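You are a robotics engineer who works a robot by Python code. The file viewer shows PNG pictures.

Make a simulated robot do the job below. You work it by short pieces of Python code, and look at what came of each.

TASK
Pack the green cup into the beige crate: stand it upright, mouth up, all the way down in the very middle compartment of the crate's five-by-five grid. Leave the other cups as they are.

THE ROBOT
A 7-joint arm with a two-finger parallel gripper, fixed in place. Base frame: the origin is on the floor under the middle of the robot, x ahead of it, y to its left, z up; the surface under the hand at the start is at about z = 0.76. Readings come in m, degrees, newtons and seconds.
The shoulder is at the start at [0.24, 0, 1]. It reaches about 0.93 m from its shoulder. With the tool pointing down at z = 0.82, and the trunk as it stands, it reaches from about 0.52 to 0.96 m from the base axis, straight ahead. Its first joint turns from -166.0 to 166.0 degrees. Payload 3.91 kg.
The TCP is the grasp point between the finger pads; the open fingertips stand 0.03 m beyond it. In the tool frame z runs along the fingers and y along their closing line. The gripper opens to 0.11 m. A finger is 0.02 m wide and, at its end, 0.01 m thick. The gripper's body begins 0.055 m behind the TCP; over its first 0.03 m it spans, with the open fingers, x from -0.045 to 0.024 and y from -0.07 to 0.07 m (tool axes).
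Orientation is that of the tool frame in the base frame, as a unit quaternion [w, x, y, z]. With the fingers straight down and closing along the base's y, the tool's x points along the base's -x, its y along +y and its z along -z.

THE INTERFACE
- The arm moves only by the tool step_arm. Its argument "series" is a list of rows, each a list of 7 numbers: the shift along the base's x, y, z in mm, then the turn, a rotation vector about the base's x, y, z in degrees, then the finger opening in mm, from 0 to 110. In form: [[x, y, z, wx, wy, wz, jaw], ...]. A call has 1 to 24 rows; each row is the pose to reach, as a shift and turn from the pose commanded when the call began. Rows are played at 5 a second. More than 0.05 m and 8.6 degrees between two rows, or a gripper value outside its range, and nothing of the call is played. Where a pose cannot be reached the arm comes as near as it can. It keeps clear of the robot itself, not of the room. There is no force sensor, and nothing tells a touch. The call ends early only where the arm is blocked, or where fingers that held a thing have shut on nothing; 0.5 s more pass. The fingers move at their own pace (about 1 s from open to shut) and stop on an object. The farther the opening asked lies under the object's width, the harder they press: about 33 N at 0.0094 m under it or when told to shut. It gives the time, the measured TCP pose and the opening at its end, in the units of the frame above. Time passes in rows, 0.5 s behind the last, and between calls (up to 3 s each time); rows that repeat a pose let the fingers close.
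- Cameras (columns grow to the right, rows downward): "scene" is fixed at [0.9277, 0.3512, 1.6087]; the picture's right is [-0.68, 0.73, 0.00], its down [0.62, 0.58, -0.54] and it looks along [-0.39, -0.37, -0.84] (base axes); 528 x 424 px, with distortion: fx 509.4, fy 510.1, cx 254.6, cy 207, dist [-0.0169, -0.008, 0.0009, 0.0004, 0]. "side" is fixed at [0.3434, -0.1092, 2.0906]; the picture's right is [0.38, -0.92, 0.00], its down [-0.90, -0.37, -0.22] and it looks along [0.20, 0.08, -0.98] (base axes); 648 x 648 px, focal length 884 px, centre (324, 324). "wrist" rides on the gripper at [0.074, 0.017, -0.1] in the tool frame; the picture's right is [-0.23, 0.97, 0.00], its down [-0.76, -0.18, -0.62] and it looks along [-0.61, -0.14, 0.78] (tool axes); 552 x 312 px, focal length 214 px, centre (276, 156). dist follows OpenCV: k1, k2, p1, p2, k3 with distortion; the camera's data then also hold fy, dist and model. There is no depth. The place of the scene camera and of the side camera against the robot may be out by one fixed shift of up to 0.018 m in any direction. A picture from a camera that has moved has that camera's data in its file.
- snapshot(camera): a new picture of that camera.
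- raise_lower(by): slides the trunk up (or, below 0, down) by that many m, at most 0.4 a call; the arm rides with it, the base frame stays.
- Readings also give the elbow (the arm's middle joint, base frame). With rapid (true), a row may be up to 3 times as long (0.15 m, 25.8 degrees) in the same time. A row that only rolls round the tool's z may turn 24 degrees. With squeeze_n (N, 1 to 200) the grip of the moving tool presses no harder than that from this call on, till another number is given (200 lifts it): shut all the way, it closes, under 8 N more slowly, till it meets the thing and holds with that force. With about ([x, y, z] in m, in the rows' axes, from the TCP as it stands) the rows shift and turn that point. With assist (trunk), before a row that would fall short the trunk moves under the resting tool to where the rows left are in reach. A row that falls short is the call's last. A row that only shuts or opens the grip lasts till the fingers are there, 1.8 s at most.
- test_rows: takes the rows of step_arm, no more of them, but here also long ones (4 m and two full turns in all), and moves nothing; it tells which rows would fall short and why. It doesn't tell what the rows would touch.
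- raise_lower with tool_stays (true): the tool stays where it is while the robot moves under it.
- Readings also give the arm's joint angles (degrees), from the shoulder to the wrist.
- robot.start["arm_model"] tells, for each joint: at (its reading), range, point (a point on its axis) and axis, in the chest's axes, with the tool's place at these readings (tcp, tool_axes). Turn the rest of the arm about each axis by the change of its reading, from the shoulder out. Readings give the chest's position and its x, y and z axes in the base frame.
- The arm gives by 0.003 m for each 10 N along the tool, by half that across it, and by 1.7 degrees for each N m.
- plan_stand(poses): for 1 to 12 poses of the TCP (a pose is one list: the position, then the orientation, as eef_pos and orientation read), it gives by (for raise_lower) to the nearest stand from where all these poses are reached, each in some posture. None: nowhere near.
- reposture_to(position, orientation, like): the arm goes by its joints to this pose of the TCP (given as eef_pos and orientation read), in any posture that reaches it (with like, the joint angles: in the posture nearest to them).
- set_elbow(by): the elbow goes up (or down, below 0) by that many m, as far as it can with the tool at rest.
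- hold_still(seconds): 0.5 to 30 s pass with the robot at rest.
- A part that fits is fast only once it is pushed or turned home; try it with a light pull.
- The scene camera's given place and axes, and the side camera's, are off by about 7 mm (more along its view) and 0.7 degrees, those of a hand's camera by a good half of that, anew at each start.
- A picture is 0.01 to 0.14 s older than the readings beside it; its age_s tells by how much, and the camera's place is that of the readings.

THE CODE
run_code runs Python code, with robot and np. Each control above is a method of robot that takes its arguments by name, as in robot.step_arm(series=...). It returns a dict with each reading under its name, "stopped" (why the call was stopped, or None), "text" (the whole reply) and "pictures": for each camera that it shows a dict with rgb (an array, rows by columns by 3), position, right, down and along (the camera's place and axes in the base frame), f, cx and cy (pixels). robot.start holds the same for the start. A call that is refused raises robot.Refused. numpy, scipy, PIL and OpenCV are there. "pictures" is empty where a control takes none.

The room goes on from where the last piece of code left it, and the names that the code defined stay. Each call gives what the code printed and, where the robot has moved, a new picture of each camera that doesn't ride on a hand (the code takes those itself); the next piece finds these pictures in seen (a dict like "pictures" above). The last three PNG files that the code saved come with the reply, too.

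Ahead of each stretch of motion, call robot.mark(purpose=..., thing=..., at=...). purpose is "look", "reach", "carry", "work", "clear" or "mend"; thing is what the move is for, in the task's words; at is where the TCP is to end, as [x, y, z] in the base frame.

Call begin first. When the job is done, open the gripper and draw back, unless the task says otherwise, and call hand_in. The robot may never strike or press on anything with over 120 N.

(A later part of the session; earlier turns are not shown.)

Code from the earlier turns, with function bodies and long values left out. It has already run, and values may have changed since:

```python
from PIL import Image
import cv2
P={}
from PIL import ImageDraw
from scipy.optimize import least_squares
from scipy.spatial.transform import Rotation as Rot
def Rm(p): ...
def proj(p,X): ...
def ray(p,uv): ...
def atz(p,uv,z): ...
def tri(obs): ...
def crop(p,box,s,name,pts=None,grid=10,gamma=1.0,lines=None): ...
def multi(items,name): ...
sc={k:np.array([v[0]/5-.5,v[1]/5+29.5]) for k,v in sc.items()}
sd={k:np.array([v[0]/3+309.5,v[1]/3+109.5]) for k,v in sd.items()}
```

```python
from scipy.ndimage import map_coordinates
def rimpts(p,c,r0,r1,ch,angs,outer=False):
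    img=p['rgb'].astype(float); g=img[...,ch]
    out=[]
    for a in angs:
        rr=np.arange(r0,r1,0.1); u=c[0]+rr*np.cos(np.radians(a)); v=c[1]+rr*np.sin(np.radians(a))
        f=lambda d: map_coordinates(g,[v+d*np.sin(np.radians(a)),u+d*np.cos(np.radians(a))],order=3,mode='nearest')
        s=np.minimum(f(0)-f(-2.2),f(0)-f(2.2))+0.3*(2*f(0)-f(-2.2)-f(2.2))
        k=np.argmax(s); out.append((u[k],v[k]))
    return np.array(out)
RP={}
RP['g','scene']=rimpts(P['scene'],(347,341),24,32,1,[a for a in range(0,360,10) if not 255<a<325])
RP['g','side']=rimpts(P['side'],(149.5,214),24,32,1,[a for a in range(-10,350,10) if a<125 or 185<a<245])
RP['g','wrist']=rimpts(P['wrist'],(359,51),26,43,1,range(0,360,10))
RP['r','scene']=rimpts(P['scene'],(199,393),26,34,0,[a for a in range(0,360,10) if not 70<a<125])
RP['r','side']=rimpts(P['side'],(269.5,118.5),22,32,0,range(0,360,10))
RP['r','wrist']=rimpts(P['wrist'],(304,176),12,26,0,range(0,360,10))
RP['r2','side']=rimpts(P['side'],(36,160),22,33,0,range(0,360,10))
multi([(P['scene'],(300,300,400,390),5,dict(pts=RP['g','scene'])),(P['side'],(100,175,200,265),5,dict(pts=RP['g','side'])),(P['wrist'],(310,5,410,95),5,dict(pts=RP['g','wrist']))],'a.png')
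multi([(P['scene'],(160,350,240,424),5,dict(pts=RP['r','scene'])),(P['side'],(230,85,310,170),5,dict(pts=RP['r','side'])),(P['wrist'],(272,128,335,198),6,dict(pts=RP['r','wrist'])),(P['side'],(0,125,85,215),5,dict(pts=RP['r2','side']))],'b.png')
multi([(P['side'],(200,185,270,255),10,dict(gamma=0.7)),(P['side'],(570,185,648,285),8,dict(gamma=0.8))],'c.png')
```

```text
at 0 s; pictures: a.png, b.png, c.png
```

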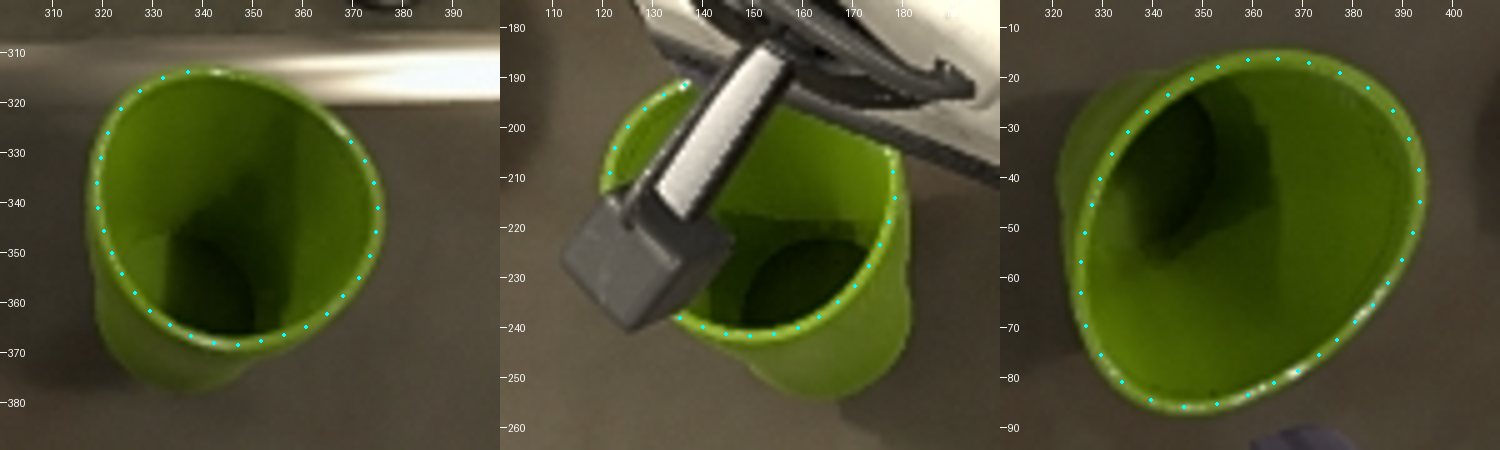

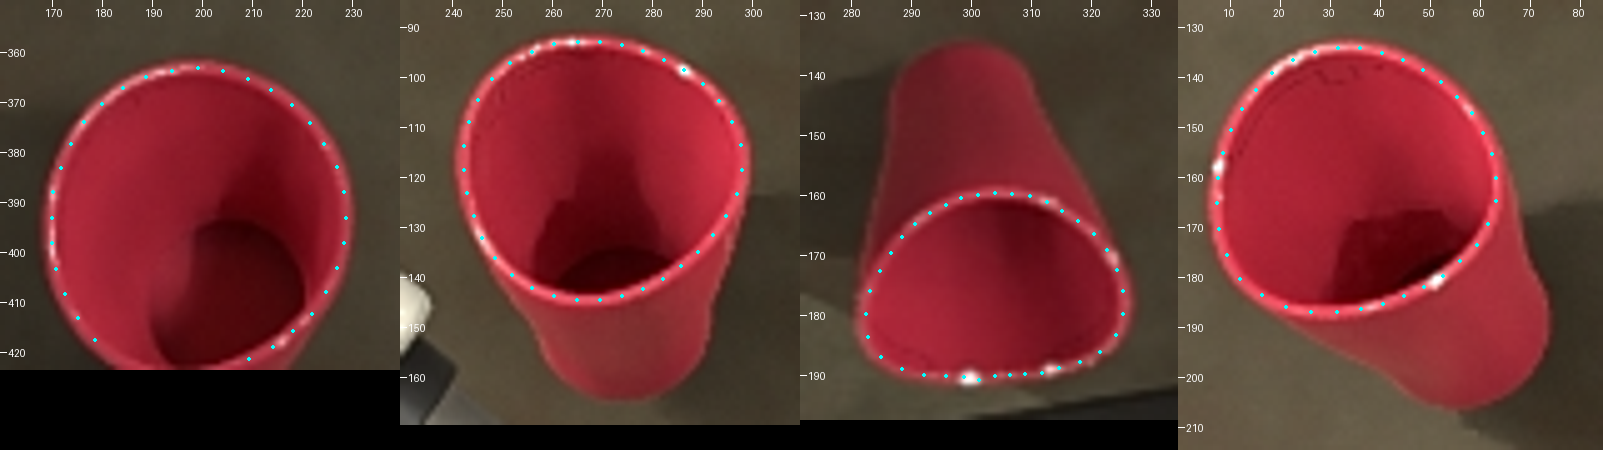

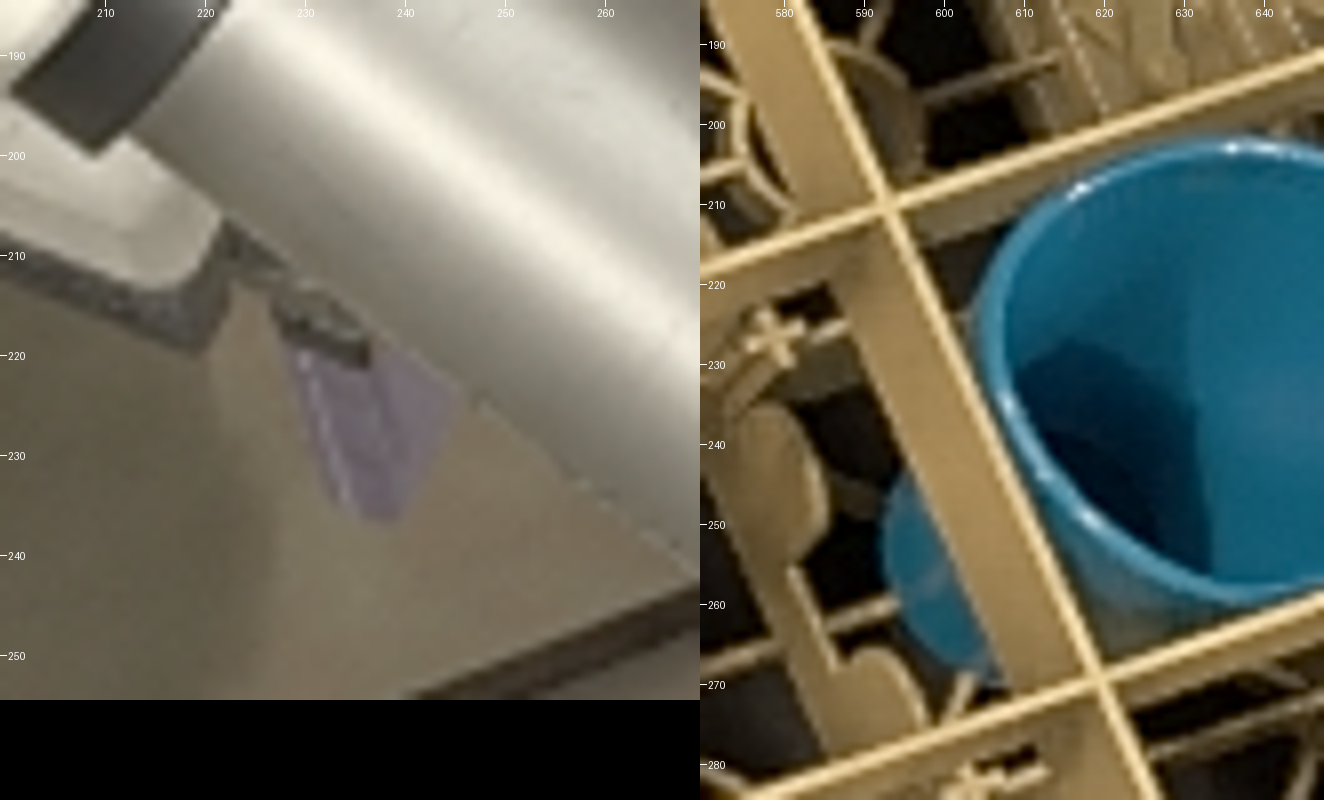

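```python
fsc=lambda v:np.array([v[0]/5-.5,v[1]/5+29.5]); fsd=lambda v:np.array([v[0]/3+309.5,v[1]/3+109.5]); fwr=lambda v:np.array([v[0]/5-.5,v[1]/5-.5])
wr={(1,1):(572,768),(2,1):(522,936),(3,1):(484,1070),(4,1):(453,1178),(1,2):(214,623),(2,2):(210,826),(3,2):(207,981),(4,2):(204,1104)}
wr={k:fwr(v) for k,v in wr.items()}
GR={'scene':sc,'side':sd,'wrist':wr}
PO={'scene':{k:fsc(v) for k,v in {(1,1):(789,962),(2,1):(532,954),(3,1):(277,946),(1,2):(822,752),(2,2):(577,746),(3,2):(336,740),(4,2):(95,735)}.items()},
'side':{k:fsd(v) for k,v in {(1,1):(287,531),(2,1):(462,470),(3,1):(636,411),(4,1):(809,351),(2,2):(534,643),(3,2):(710,581),(4,2):(885,520)}.items()},
'wrist':{k:fwr(v) for k,v in {(1,1):(683,650),(1,2):(392,515),(1,3):(43,351),(2,2):(367,704),(2,1):(631,814)}.items()}}
RI={'side':{k:fsd(v) for k,v in {(1,5):(426,1200),(2,5):(603,1135),(1,4):(356,1018),(2,4):(532,954),(3,4):(707,892),(3,3):(637,718),(3,2):(567,550),(2,2):(396,609),(2,1):(331,442),(3,1):(500,386)}.items()},
'scene':{k:fsc(v) for k,v in {(1,2):(942,932),(1,3):(966,735),(1,4):(987,560),(1,5):(1006,400)}.items()},
'wrist':{(2,1):fwr((825,715))}}
FREE=[{'scene':fsc((1058,919)),'wrist':fwr((739,577))},
{'scene':fsc((1082,652)),'wrist':fwr((247,332)),'side':fsd((153,728))},
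{'scene':fsc((795,1120)),'side':fsd((169,306))},{'scene':fsc((441,1110)),'side':fsd((389,232))},{'scene':fsc((90,1098)),'side':fsd((605,159))},
{'scene':fsc((684,78)),'side':fsd((793,1220))}]
for f in FREE: print(tri([(P[c],u) for c,u in f.items()]))
for k in [(1,4),(1,5)]: print('ring',tri([(P[c],RI[c][k]) for c in ['scene','side']]))
print('ring',tri([(P[c],RI[c][(2,1)]) for c in ['wrist','side']]))
tcp0=np.array(robot.start['eef_pos']); R0=np.diag([-1.,1,-1])
f5=lambda v:np.array([v[0]/5+149.5,v[1]/5+69.5]); f7=lambda v:np.array([v[0]/7+249.5,v[1]/7+89.5])
FI=[('wrist',(1,-1),f5((216,302))),('wrist',(-1,-1),f5((275,405))),('wrist',(1,1),f5((1051,115))),('wrist',(-1,1),f5((1051,258))),
('scene',(-1,-1),f7((186,841))),('scene',(1,-1),f7((250,786))),('scene',(-1,1),f7((653,1214))),('side',(1,-1),np.array([233,235.3]))]
for c,s,u in FI: print(c,s,u,proj(P[c],tcp0+R0@np.array([.01*s[0],.055*s[1],.03])))
def adj(p,d):
    q=dict(p); M=Rm(p)@Rot.from_rotvec(d[3:6]).as_matrix().T
    q['position']=p['position']+d[:3]; q['right'],q['down'],q['along']=M
    q['cx']=p['cx']-.5; q['cy']=p['cy']-.5
    return q
th=np.radians(np.arange(0,361,2))
def rim(c,sh):
    x,y,ph=c; z,r,dr,dz=sh
    rr=r+dr*np.cos(3*(th-ph)); return np.stack([x+rr*np.cos(th),y+rr*np.sin(th),z+dz*np.cos(3*(th-ph))],1)
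def cdist(curve,pts):
    a=curve[:-1][None]; d=(curve[1:]-curve[:-1])[None]; w=pts[:,None]-a
    t=np.clip((w*d).sum(2)/(d*d).sum(2),0,1); e=w-t[...,None]*d; n=np.linalg.norm(e,axis=2); k=n.argmin(1); i=np.arange(len(pts))
    return n[i,k]*np.sign(d[0,k,0]*e[i,k,1]-d[0,k,1]*e[i,k,0])
def gp(g,i,j,z):
    a=np.array([np.cos(g[2]),np.sin(g[2])]); b=np.array([a[1],-a[0]])
    return np.r_[g[:2]+(i-2.5)*g[3]*a+(j-2.5)*g[4]*b,z]
cams=['scene','side','wrist']
def unpack(x):
    C={c:adj(P[c],x[6*i:6*i+6]) for i,c in enumerate(cams)}
    return C,x[18:21],x[21:29],x[29:33],x[33:42].reshape(3,3),x[42:44],x[44:].reshape(-1,3)
def res(x,verbose=False):
    C,shf,g,sh,cu,fw,F=unpack(x); r={}
    r['prior']=np.r_[(x[0:3]-shf)/.005,x[3:6]/.008,(x[6:9]-shf)/.005,x[9:12]/.008,x[12:15]/.003,x[15:18]/.005,shf/.008,(fw[0]-.01)/.002,(fw[1]-.03)/.001]
    r['grid']=np.concatenate([(proj(C[c],gp(g,*k,g[5]))[0]-u)/.3 for c in cams for k,u in GR[c].items()])
    r['post']=np.concatenate([(proj(C[c],gp(g,*k,g[6]))[0]-u)/.6 for c in cams for k,u in PO[c].items()])
    r['ring']=np.concatenate([(proj(C[c],gp(g,k[0]-.5,k[1]-.5,g[7]))[0]-u)/1. for c in cams for k,u in RI[c].items()])
    r['free']=np.concatenate([(proj(C[c],F[i])[0]-u)/.3 for i,f in enumerate(FREE) for c,u in f.items()])
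    r['fing']=np.concatenate([(proj(C[c],tcp0+R0@np.array([fw[0]*s[0],.0549*s[1],fw[1]]))[0]-u)/1. for c,s,u in FI])
    r['rim']=np.concatenate([cdist(proj(C[c],rim(cu[['g','r','r2'].index(n)],sh)),pts)/.6 for (n,c),pts in RP.items()])
    if verbose:
        for k,v in r.items(): print(k,np.sqrt((v**2).mean()).round(2),np.abs(v).max().round(2))
        print(r['fing'].round(1))
    return np.concatenate(list(r.values()))
r2=atz(P['side'],(36,160),.865)
best=None
for ph in [0,0.7,1.4]:
    x0=np.r_[np.zeros(21),.694,-.287,np.radians(-48),.092,.092,.9,.85,.77,.865,.04,0.001,0.0,.658,.29,ph,.86,.186,ph,r2[0],r2[1],ph,.01,.03,np.concatenate([tri([(P[c],u) for c,u in f.items()])[0] for f in FREE])]
    s=least_squares(res,x0,x_scale=0.01,loss='soft_l1',max_nfev=40); print(s.cost)
    if best is None or s.cost<best.cost: best=s
np.set_printoptions(precision=4,suppress=True)
X=best.x; res(X,True); C,shf,g,sh,cu,fw,F=unpack(X)
sig=np.sqrt(np.diag(np.linalg.inv(best.jac.T@best.jac)))
print(X[:18].reshape(3,6),shf,'\ng',g,sig[21:29],np.degrees(g[2]),'\nsh',sh,sig[29:33],'\n',cu,sig[33:36],fw,F)
```

```text
(array([0.66020322, 0.00329731, 0.9145104 ]), [array([-0.6, -1.5]), array([ 2.3, -0.3])])
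(array([ 0.57700917, -0.0690731 ,  0.91264753]), [array([-0. , -1.8]), array([ 1.9, -3.3]), array([ 1.7, -2.6])])
(array([ 0.76472995, -0.00138491,  0.91053718]), [array([1.2, 0.1]), array([ 1.2, -0.6])])
(array([ 0.83779599, -0.08345195,  0.91175263]), [array([0.9, 0. ]), array([ 0.8, -0.5])])
(array([ 0.91020844, -0.16504415,  0.9139164 ]), [array([0.8, 0. ]), array([ 0.6, -0.5])])
(array([ 0.47731963, -0.40816848,  0.90168563]), [array([-0.4, -0.1]), array([-0.6,  0.3])])
ring (array([ 0.50356955, -0.21122672,  0.77604538]), [array([0.7, 0.1]), array([ 1. , -0.4])])
ring (array([ 0.43421156, -0.2737036 ,  0.77394703]), [array([0.4, 0. ]), array([ 0.6, -0.2])])
ring (array([ 0.76761801, -0.09285997,  0.79685488]), [array([-0.1, -0.1]), array([ 0. , -0.2])])
wrist (1, -1) [192.7 129.9] [[197.17598619 130.36248647]]
wrist (-1, -1) [204.5 150.5] [[209.12005273 152.47682312]]
wrist (1, 1) [359.7  92.5] [[359.2569619  95.9847084]]
wrist (-1, 1) [359.7 121.1] [[358.99609343 123.28806854]]
scene (-1, -1) [276.07142857 209.64285714] [[271.56368465 210.52611635]]
scene (1, -1) [285.21428571 201.78571429] [[281.65358136 201.21621633]]
scene (-1, 1) [342.78571429 262.92857143] [[337.63030996 262.2026143 ]]
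side (1, -1) [233.  235.3] [[239.19442329 230.91887786]]
121.87624296587794
121.89684839117871
121.87626229000622
prior 0.74 1.47
grid 0.93 3.08
post 0.55 1.82
ring 0.4 0.89
free 0.49 0.9
fing 0.8 1.52
rim 1.06 3.07
[ 0.8 -0.4  1.   0.7 -0.2  0.7 -0.4 -0.9 -0.2 -0.   0.3 -0.8 -1.5 -1.5
 -1.   0.1]
[[ 0.0097  0.0008 -0.0015 -0.0022  0.0118  0.01  ]
 [ 0.0175  0.0032 -0.0069 -0.0056  0.0052 -0.0004]
 [ 0.0031 -0.0001 -0.0026  0.005  -0.0001 -0.0032]] [ 0.0112  0.0017 -0.0033] 
g [ 0.7023 -0.2894 -0.8389  0.0919  0.0918  0.9021  0.8325  0.7845] [0.0019 0.0033 0.004  0.0006 0.0006 0.0021 0.0025 0.0031] -48.064091103647 
sh [ 0.8719  0.0412 -0.0011 -0.0009] [0.0023 0.0003 0.0001 0.0003] 
 [[ 0.6626  0.2842  0.5917]
 [ 0.8649  0.1835 -0.099 ]
 [ 0.6721  0.4744 -0.2785]] [0.0009 0.0008 0.0466] [0.0095 0.0297] [[ 0.6637  0.0002  0.9095]
 [ 0.5825 -0.0728  0.9093]
 [ 0.7709 -0.0052  0.91  ]
 [ 0.8445 -0.0871  0.9093]
 [ 0.9176 -0.1687  0.9096]
 [ 0.4873 -0.4097  0.9085]]
at 0 s; pictures: none, as the robot has not moved
```

```python
def toolplane(p,uv,xp,tcp=tcp0,R=R0):
    o=R.T@(p['position']-tcp); d=R.T@ray(p,uv); return (o+d*(xp-o[0])/d[0])*1000
for xp in [.0095,.006]:
  print(xp)
  for v in [(1051,115),(1075,107),(1110,100),(1135,107),(1215,195),(1283,198),(1370,290),(1470,380),(1580,478),(1385,535),(216,302),(185,303),(150,320),(105,425),(35,452),(0,495)]:
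    print(v,toolplane(C['wrist'],f5(v),xp).round(1))
def circ(c,r,z): return np.stack([c[0]+r*np.cos(th),c[1]+r*np.sin(th),z+0*th],1)
prof=[(.762,.027),(.79,.031),(.83,.038),(.872,.0427)]
def L(c,k): return dict(lines=[proj(C[c],circ(cu[k],r,z)) for z,r in prof],gamma=.8)
multi([(P['scene'],(300,300,400,390),5,L('scene',0)),(P['side'],(100,175,200,265),5,L('side',0)),(P['wrist'],(310,5,410,95),5,L('wrist',0))],'a.png')
multi([(P['side'],(230,85,310,170),6,L('side',1)),(P['wrist'],(272,128,335,198),8,L('wrist',1)),(P['side'],(0,125,85,215),6,L('side',2))],'b.png')
multi([(P['wrist'],(430,0,552,70),8,L('wrist',2)),(P['wrist'],(350,80,480,190),6,dict(gamma=.6))],'c.png')
```

```text
0.0095
(1051, 115) [ 9.5 55.3 30.6]
(1075, 107) [ 9.5 58.4 31.4]
(1110, 100) [ 9.5 62.5 31.2]
(1135, 107) [ 9.5 64.2 27.9]
(1215, 195) [ 9.5 63.8  4.8]
(1283, 198) [ 9.5 68.9  1.7]
(1370, 290) [  9.5  68.1 -15.6]
(1470, 380) [  9.5  68.4 -29. ]
(1580, 478) [  9.5  68.7 -40.6]
(1385, 535) [  9.5  55.1 -42.9]
(216, 302) [  9.5 -55.4  29.4]
(185, 303) [  9.5 -60.6  31.1]
(150, 320) [  9.5 -64.8  28.4]
(105, 425) [  9.5 -61.6   4.3]
(35, 452) [  9.5 -69.5   1.5]
(0, 495) [  9.5 -70.3  -5.8]
0.006
(1051, 115) [ 6.  57.5 37.8]
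(1075, 107) [ 6.  60.8 38.5]
(1110, 100) [ 6.  65.1 38.3]
(1135, 107) [ 6.  66.9 34.9]
(1215, 195) [ 6.  66.4 10.5]
(1283, 198) [ 6.  71.9  7.2]
(1370, 290) [  6.   71.1 -11.1]
(1470, 380) [  6.   71.4 -25.3]
(1580, 478) [  6.   71.7 -37.5]
(1385, 535) [  6.   57.3 -39.9]
(216, 302) [  6.  -59.4  36.5]
(185, 303) [  6.  -64.9  38.3]
(150, 320) [  6.  -69.4  35.4]
(105, 425) [  6.  -65.9   9.9]
(35, 452) [  6.  -74.3   7. ]
(0, 495) [  6.  -75.2  -0.7]
at 0 s; pictures: a.png, b.png, c.png
```

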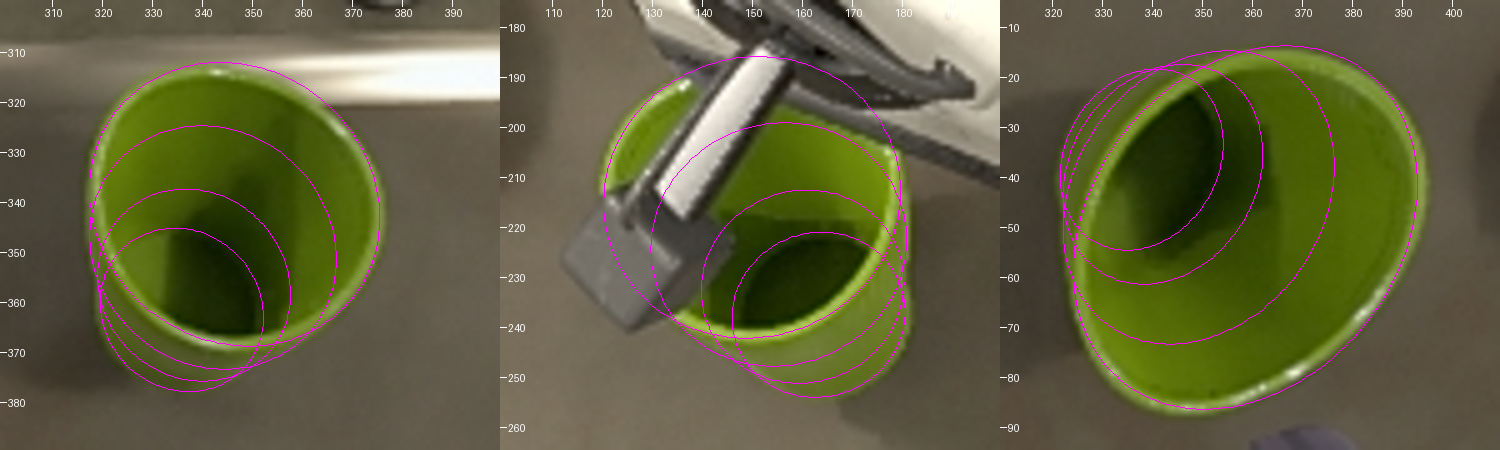

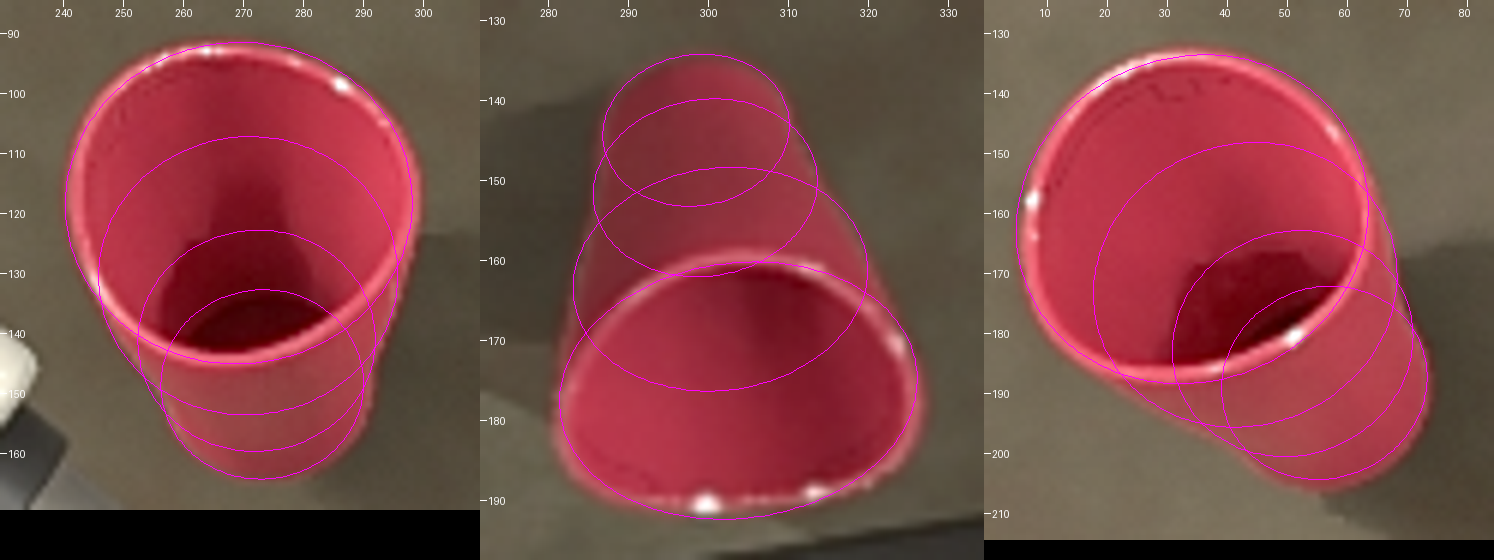

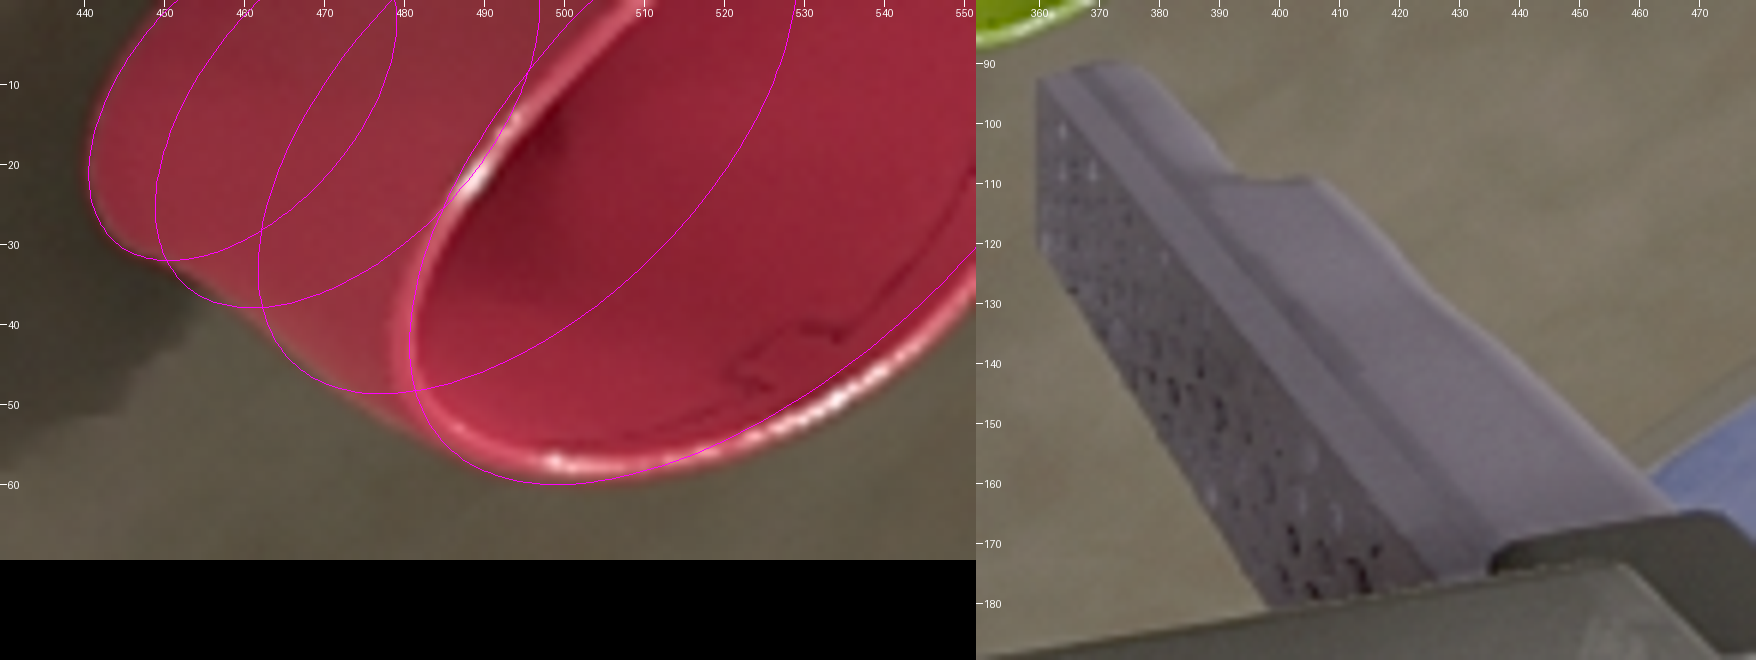

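```python
cup=np.array([cu[0][0],cu[0][1]]); cell=g[:2].copy()
def row(p,yaw,jaw,base=tcp0): return list((np.array(p)-base)*1000)+[0,0,yaw,jaw]
rows=[row([*cup,.93],0,24),row([*cup,.843],0,24),row([*cup,1.04],0,50),row([.69,0,1.05],-24,50),row([*cell,1.04],-48,50),row([*cell,.865],-48,50)]
print(robot.test_rows(series=rows)['text'])
am=robot.start['arm_model']
def fk(q,chest=np.array([.14,0,1.])):
    T=np.eye(4); pts=[]
    for i in range(7):
        p=np.array(am['point'][i]); a=np.array(am['axis'][i]); a=a/np.linalg.norm(a)
        pts.append(T[:3,:3]@p+T[:3,3]+chest)
        R=Rot.from_rotvec(a*np.radians(q[i]-am['at'][i])).as_matrix(); M=np.eye(4); M[:3,:3]=R; M[:3,3]=p-R@p; T=T@M
    return T[:3,:3]@np.array(am['tcp'])+T[:3,3]+chest, T[:3,:3]@np.array(am['tool_axes']).T, pts
def ik(q,p,R):
    q=np.array(q,float)
    def e(q):
        a,b,_=fk(q); return np.r_[p-a,Rot.from_matrix(R@b.T).as_rotvec()]
    for _ in range(8):
        e0=e(q); J=np.array([(e0-e(q+np.eye(7)[i]*.01))/.01 for i in range(7)]).T
        q+=np.linalg.pinv(J)@e0
    return q
q=np.array(am['at']); prev=np.zeros(7)
for r_ in rows:
    for t in np.linspace(0,1,8)[1:]:
        w=prev+(np.array(r_)-prev)*t; q=ik(q,tcp0+w[:3]/1000,Rot.from_rotvec(np.radians(w[3:6])).as_matrix()@R0)
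    prev=np.array(r_); print(q.round(0),fk(q)[2][3])
```

```text
every row is in reach
[ 16. 101. -80.  98. -77.  98. -97.] [ 0.5875 -0.0648  1.0768]
[ 17.  95. -87. 101. -84.  92. -95.] [ 0.5932 -0.0705  1.0339]
[ 14. 110. -73.  88. -70. 107. -99.] [ 0.5741 -0.0472  1.1303]
[  52.  105.  -64.  100.  -69.  112. -101.] [ 0.4757 -0.252   1.1087]
[  72.  102.  -66.   80.  -82.  115. -120.] [ 0.3788 -0.3226  1.0867]
[  77.   87.  -77.   92.  -93.  103. -117.] [ 0.3539 -0.3432  0.9894]
at 0 s; pictures: scene, side
```

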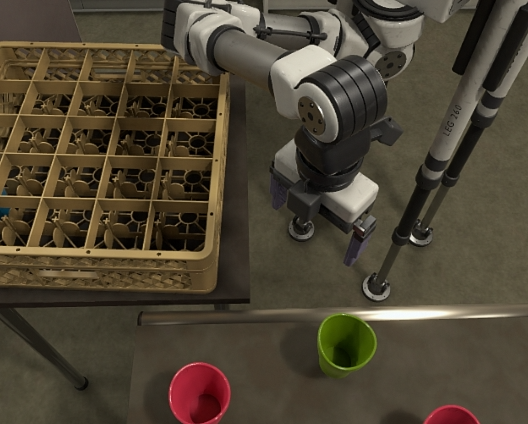

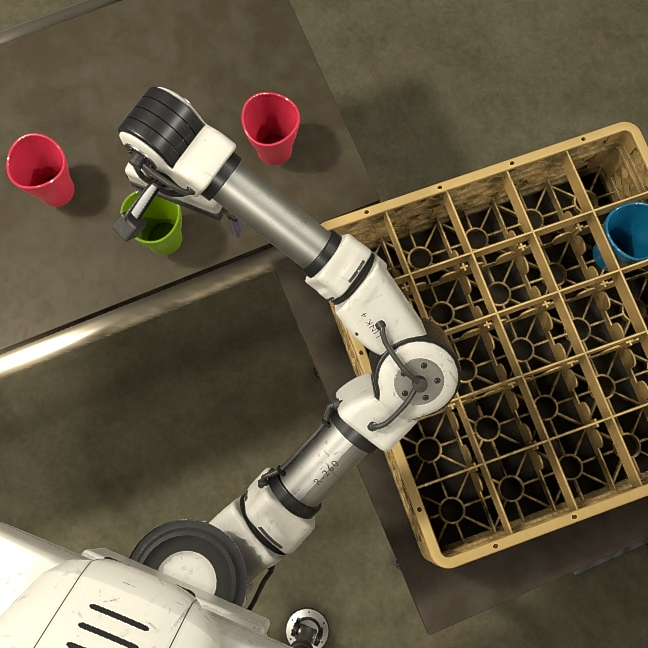

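```python
cmd={'p':tcp0.copy(),'R':Rot.from_matrix(R0),'jaw':110.}
def ss(t): return t*t*(3-2*t)
def mkrows(pts,Rs,jaws):
    return [[float(v) for v in np.r_[(np.array(p)-cmd['p'])*1000,np.degrees((R*cmd['R'].inv()).as_rotvec()),j]] for p,R,j in zip(pts,Rs,jaws)]
def play(pts,Rs,jaws,**kw):
    r=robot.step_arm(series=mkrows(pts,Rs,jaws),**kw)
    cmd.update(p=np.array(pts[-1],float),R=Rs[-1],jaw=jaws[-1]); print(r['text'],'\nstopped',r['stopped'],'cmd',cmd['p']); return r
def bez(cp,t):
    cp=[np.array(c,float) for c in cp]
    while len(cp)>1: cp=[a+(b-a)*t for a,b in zip(cp[:-1],cp[1:])]
    return cp[0]
def snap():
    S={}
    for c in cams:
        r=robot.snapshot(camera=c); S[c]=r['pictures'][c]
    o=r['orientation']; S['tcp']=np.array(r['eef_pos']); S['R']=Rot.from_quat([o[1],o[2],o[3],o[0]]).as_matrix(); S['w']=r['grip_width']; S['r']=r
    return S
goal=np.r_[cup,.918]; n=9
ts=[ss((i+1)/n) for i in range(n)]
pts=[bez([tcp0,np.r_[cup,1.02],goal],t) for t in ts]
robot.mark(purpose='reach',thing='green cup',at=[float(cup[0]),float(cup[1]),0.845])
r=play(pts,[cmd['R']]*n,[110+(28-110)*min(1,(i+1)/6) for i in range(n)])
S1=snap()
crop(S1['wrist'],(0,0,552,312),3,'a.png',grid=20,gamma=.8)
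crop(S1['scene'],(270,250,420,400),7,'b.png',gamma=.8)
```

```text
time_s: 2.3
eef_pos: [0.6613, 0.2833, 0.916]
orientation: [0.001, 0.0, 1.0, 0.001]
grip_width: 0.028
joint angles: [16.5, 100.5, -81.2, 98.8, -78.3, 96.8, -96.2]
elbow: [0.5882, -0.067, 1.0706]
joints allow a turn about the tool's z of: [270.0, -70.0]
trunk travel left (down, up): [-0.515, 0.167]
chest position: [0.14, -0.0002, 1.0]
chest axes: [[1.0, 0.0, 0.0], [0.0, 1.0, 0.0], [0.0, 0.0, 1.0]] 
stopped None cmd [0.6626 0.2842 0.918 ]
Traceback (most recent call last):
  File "code9", line 24, in <module>
    S1=snap()
  File "code9", line 17, in snap
    o=r['orientation']; S['tcp']=np.array(r['eef_pos']); S['R']=Rot.from_quat([o[1],o[2],o[3],o[0]]).as_matrix(); S['w']=r['grip_width']; S['r']=r
      ~^^^^^^^^^^^^^^^
KeyError: 'orientation'
at 2 s; pictures: scene, side
```

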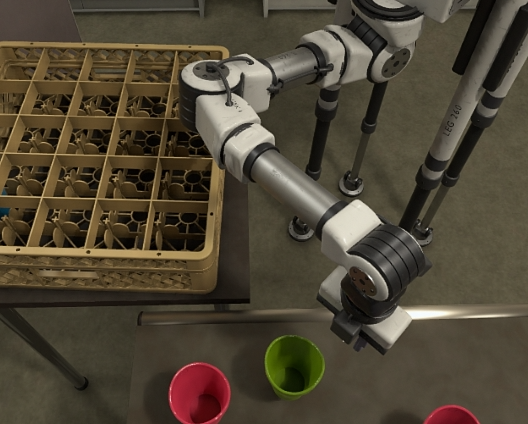

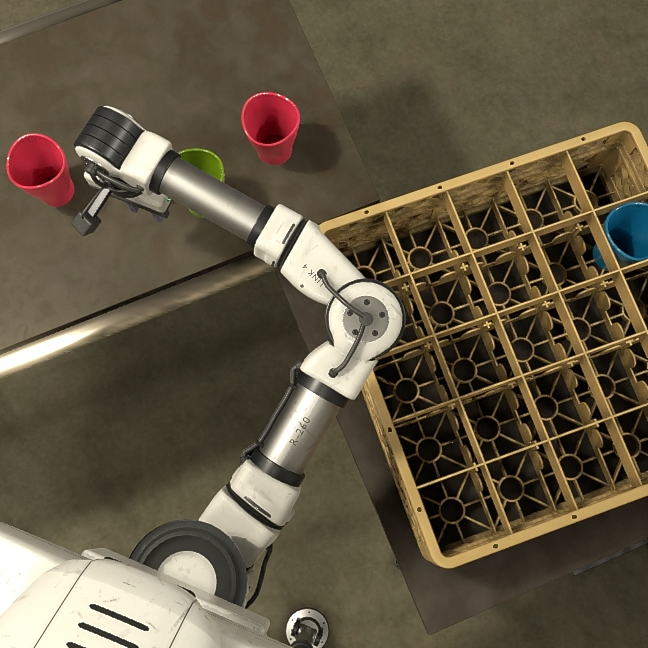

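```python
last=r
def snap():
    S={}
    for c in cams:
        r=robot.snapshot(camera=c); S[c]=r['pictures'][c]
    print(r['text'])
    o=last['orientation']; S['tcp']=np.array(last['eef_pos']); S['R']=Rot.from_quat([o[1],o[2],o[3],o[0]]).as_matrix(); S['w']=last['grip_width']
    return S
S1=snap()
print({k:v for k,v in S1['wrist'].items() if k!='rgb'})
def greenmask(p):
    a=p['rgb'].astype(int); return (a[...,1]>a[...,0]+8)&(a[...,1]>2*a[...,2]+5)
for p in [P['scene'],r['pictures'].get('scene'),seen['scene'],S1['scene']]:
    if p is not None:
        v,u=np.nonzero(greenmask(p)); print(u.mean(),v.mean(),len(u))
crop(S1['wrist'],(0,0,552,312),3,'a.png',grid=20,gamma=.8)
crop(S1['scene'],(250,250,420,410),7,'b.png',gamma=.8)
crop(S1['side'],(60,100,260,260),6,'c.png',gamma=.8)
```

```text
taken
{'position': array([0.587 , 0.2993, 1.017 ]), 'right': array([0.2276, 0.9737, 0.0018]), 'down': array([ 0.7596, -0.1787,  0.6254]), 'along': array([ 0.6093, -0.1411, -0.7803]), 'f': 214.0, 'cx': 276.0, 'cy': 156.0, 'age_s': 0.04}
345.07441688263606 342.1854868567197 2701
293.2101818181818 364.7883636363636 2750
293.1797017097126 364.8155692979265 2749
at 2 s; pictures: a.png, b.png, c.png
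```

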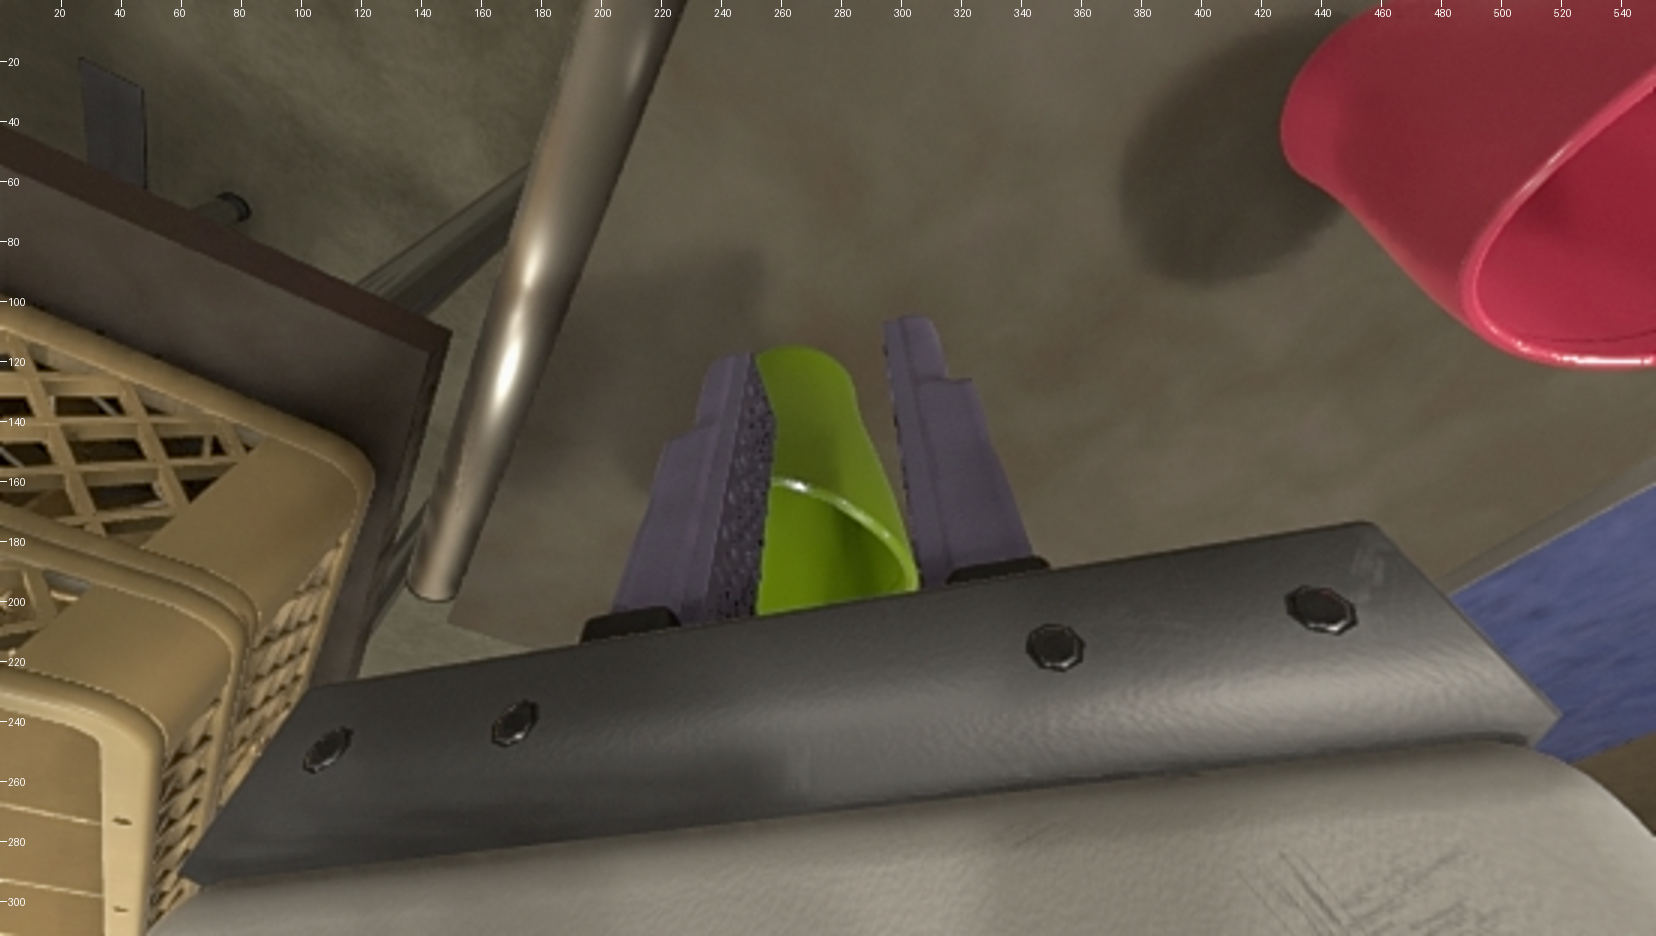

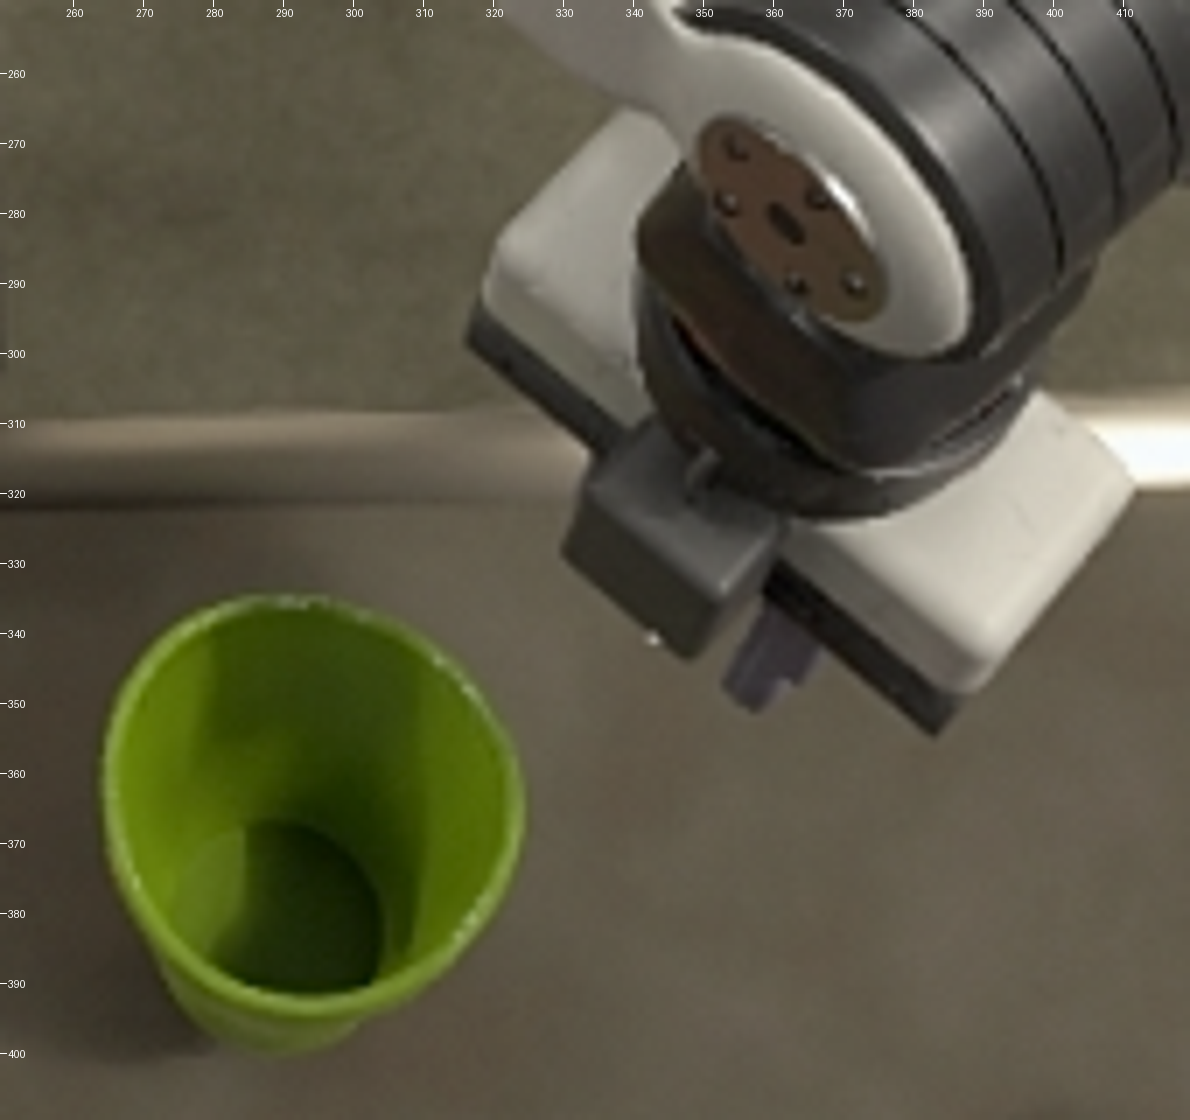

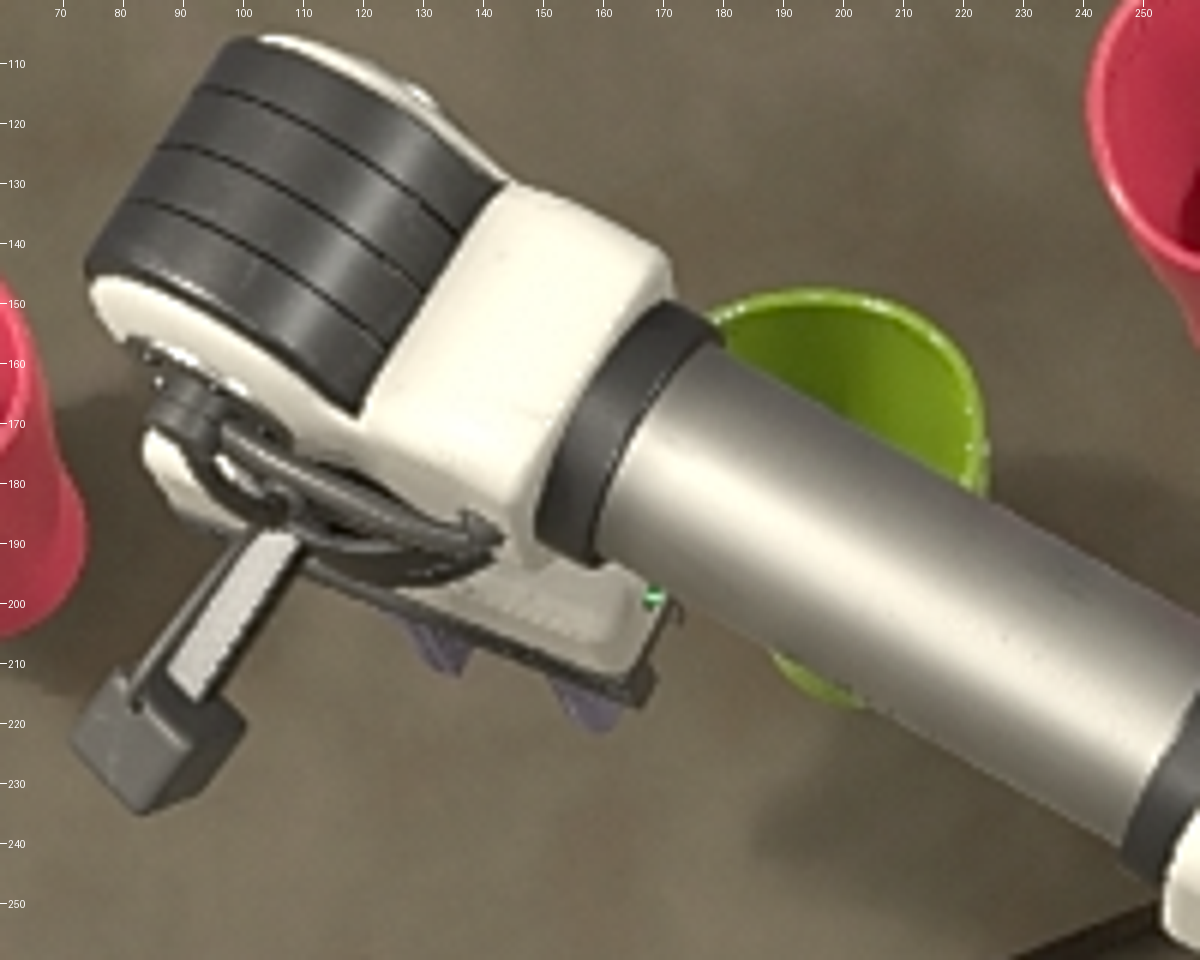

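```python
def wadj(p,d=None):
    d=X[12:18] if d is None else d
    A=Rm(p).T@Rm(P['wrist'])
    return adj(p,np.r_[A@d[:3],A@d[3:]])
RP1={'scene':rimpts(S1['scene'],(294,364),25,33,1,range(0,360,10)),
'side':rimpts(S1['side'],(195,174),22,32,1,range(240,375,10)),
'wrist':rimpts(S1['wrist'],(265,200),33,44,1,range(262,350,8))}
C1={'scene':C['scene'],'side':C['side'],'wrist':wadj(S1['wrist'])}
def rr_(c,keys): return np.concatenate([cdist(proj(C1[k],rim(c,sh)),RP1[k]) for k in keys])
c0=atz(C['scene'],(294,364),.872)
for keys in [['scene'],cams]:
    s=min([least_squares(rr_,[c0[0],c0[1],ph],args=(keys,),x_scale=[.01,.01,1],loss='soft_l1') for ph in [0,.7,1.4]],key=lambda s:s.cost); print(s.x,s.cost)
cup1=s.x
for k in cams: print(k,rr_(cup1,[k]).round(1))
def L1(c): return dict(lines=[proj(C1[c],rim(cup1,sh)),proj(C1[c],circ(cup1,.027,.762))],pts=RP1[c],gamma=.8)
multi([(S1['scene'],(250,320,340,410),6,L1('scene')),(S1['side'],(155,135,245,225),6,L1('side')),(S1['wrist'],(220,105,320,215),5,L1('wrist'))],'a.png')
d=[np.abs(S1[c]['rgb'].astype(int)-P[c]['rgb']).max(2) for c in ['scene','side']]
o=np.zeros((648,528+648),np.uint8); o[:424,:528]=np.clip(d[0]*3,0,255); o[:,528:]=np.clip(d[1]*3,0,255); Image.fromarray(o).save('b.png')
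```

```text
[0.7423 0.2511 1.411 ] 1.3810436698388155
[ 0.7427  0.25   -0.6165] 42.14215722928088
scene [ 0.9  1.1  1.   0.8  1.3  1.2  1.1  0.7  0.4  0.4  0.  -0.  -0.  -0.5
 -0.6 -0.5 -0.5 -0.4 -0.6 -0.5 -0.6 -0.8 -0.9 -0.6 -0.7 -0.3 -0.2  0.6
  0.4  0.3  0.2 -0.2 -0.1 -0.4  0.2  0.7]
side [-0.8 -1.6 -2.2 -2.4 -2.2 -1.5 -0.7  0.1  0.7  1.2  0.5  0.  -1.7 -1.5]
wrist [-1.  -1.8 -3.1 -3.6 -4.  -5.2 -5.3 -4.8 -3.8 -2.3 -0.2]
at 2 s; pictures: a.png, b.png
```

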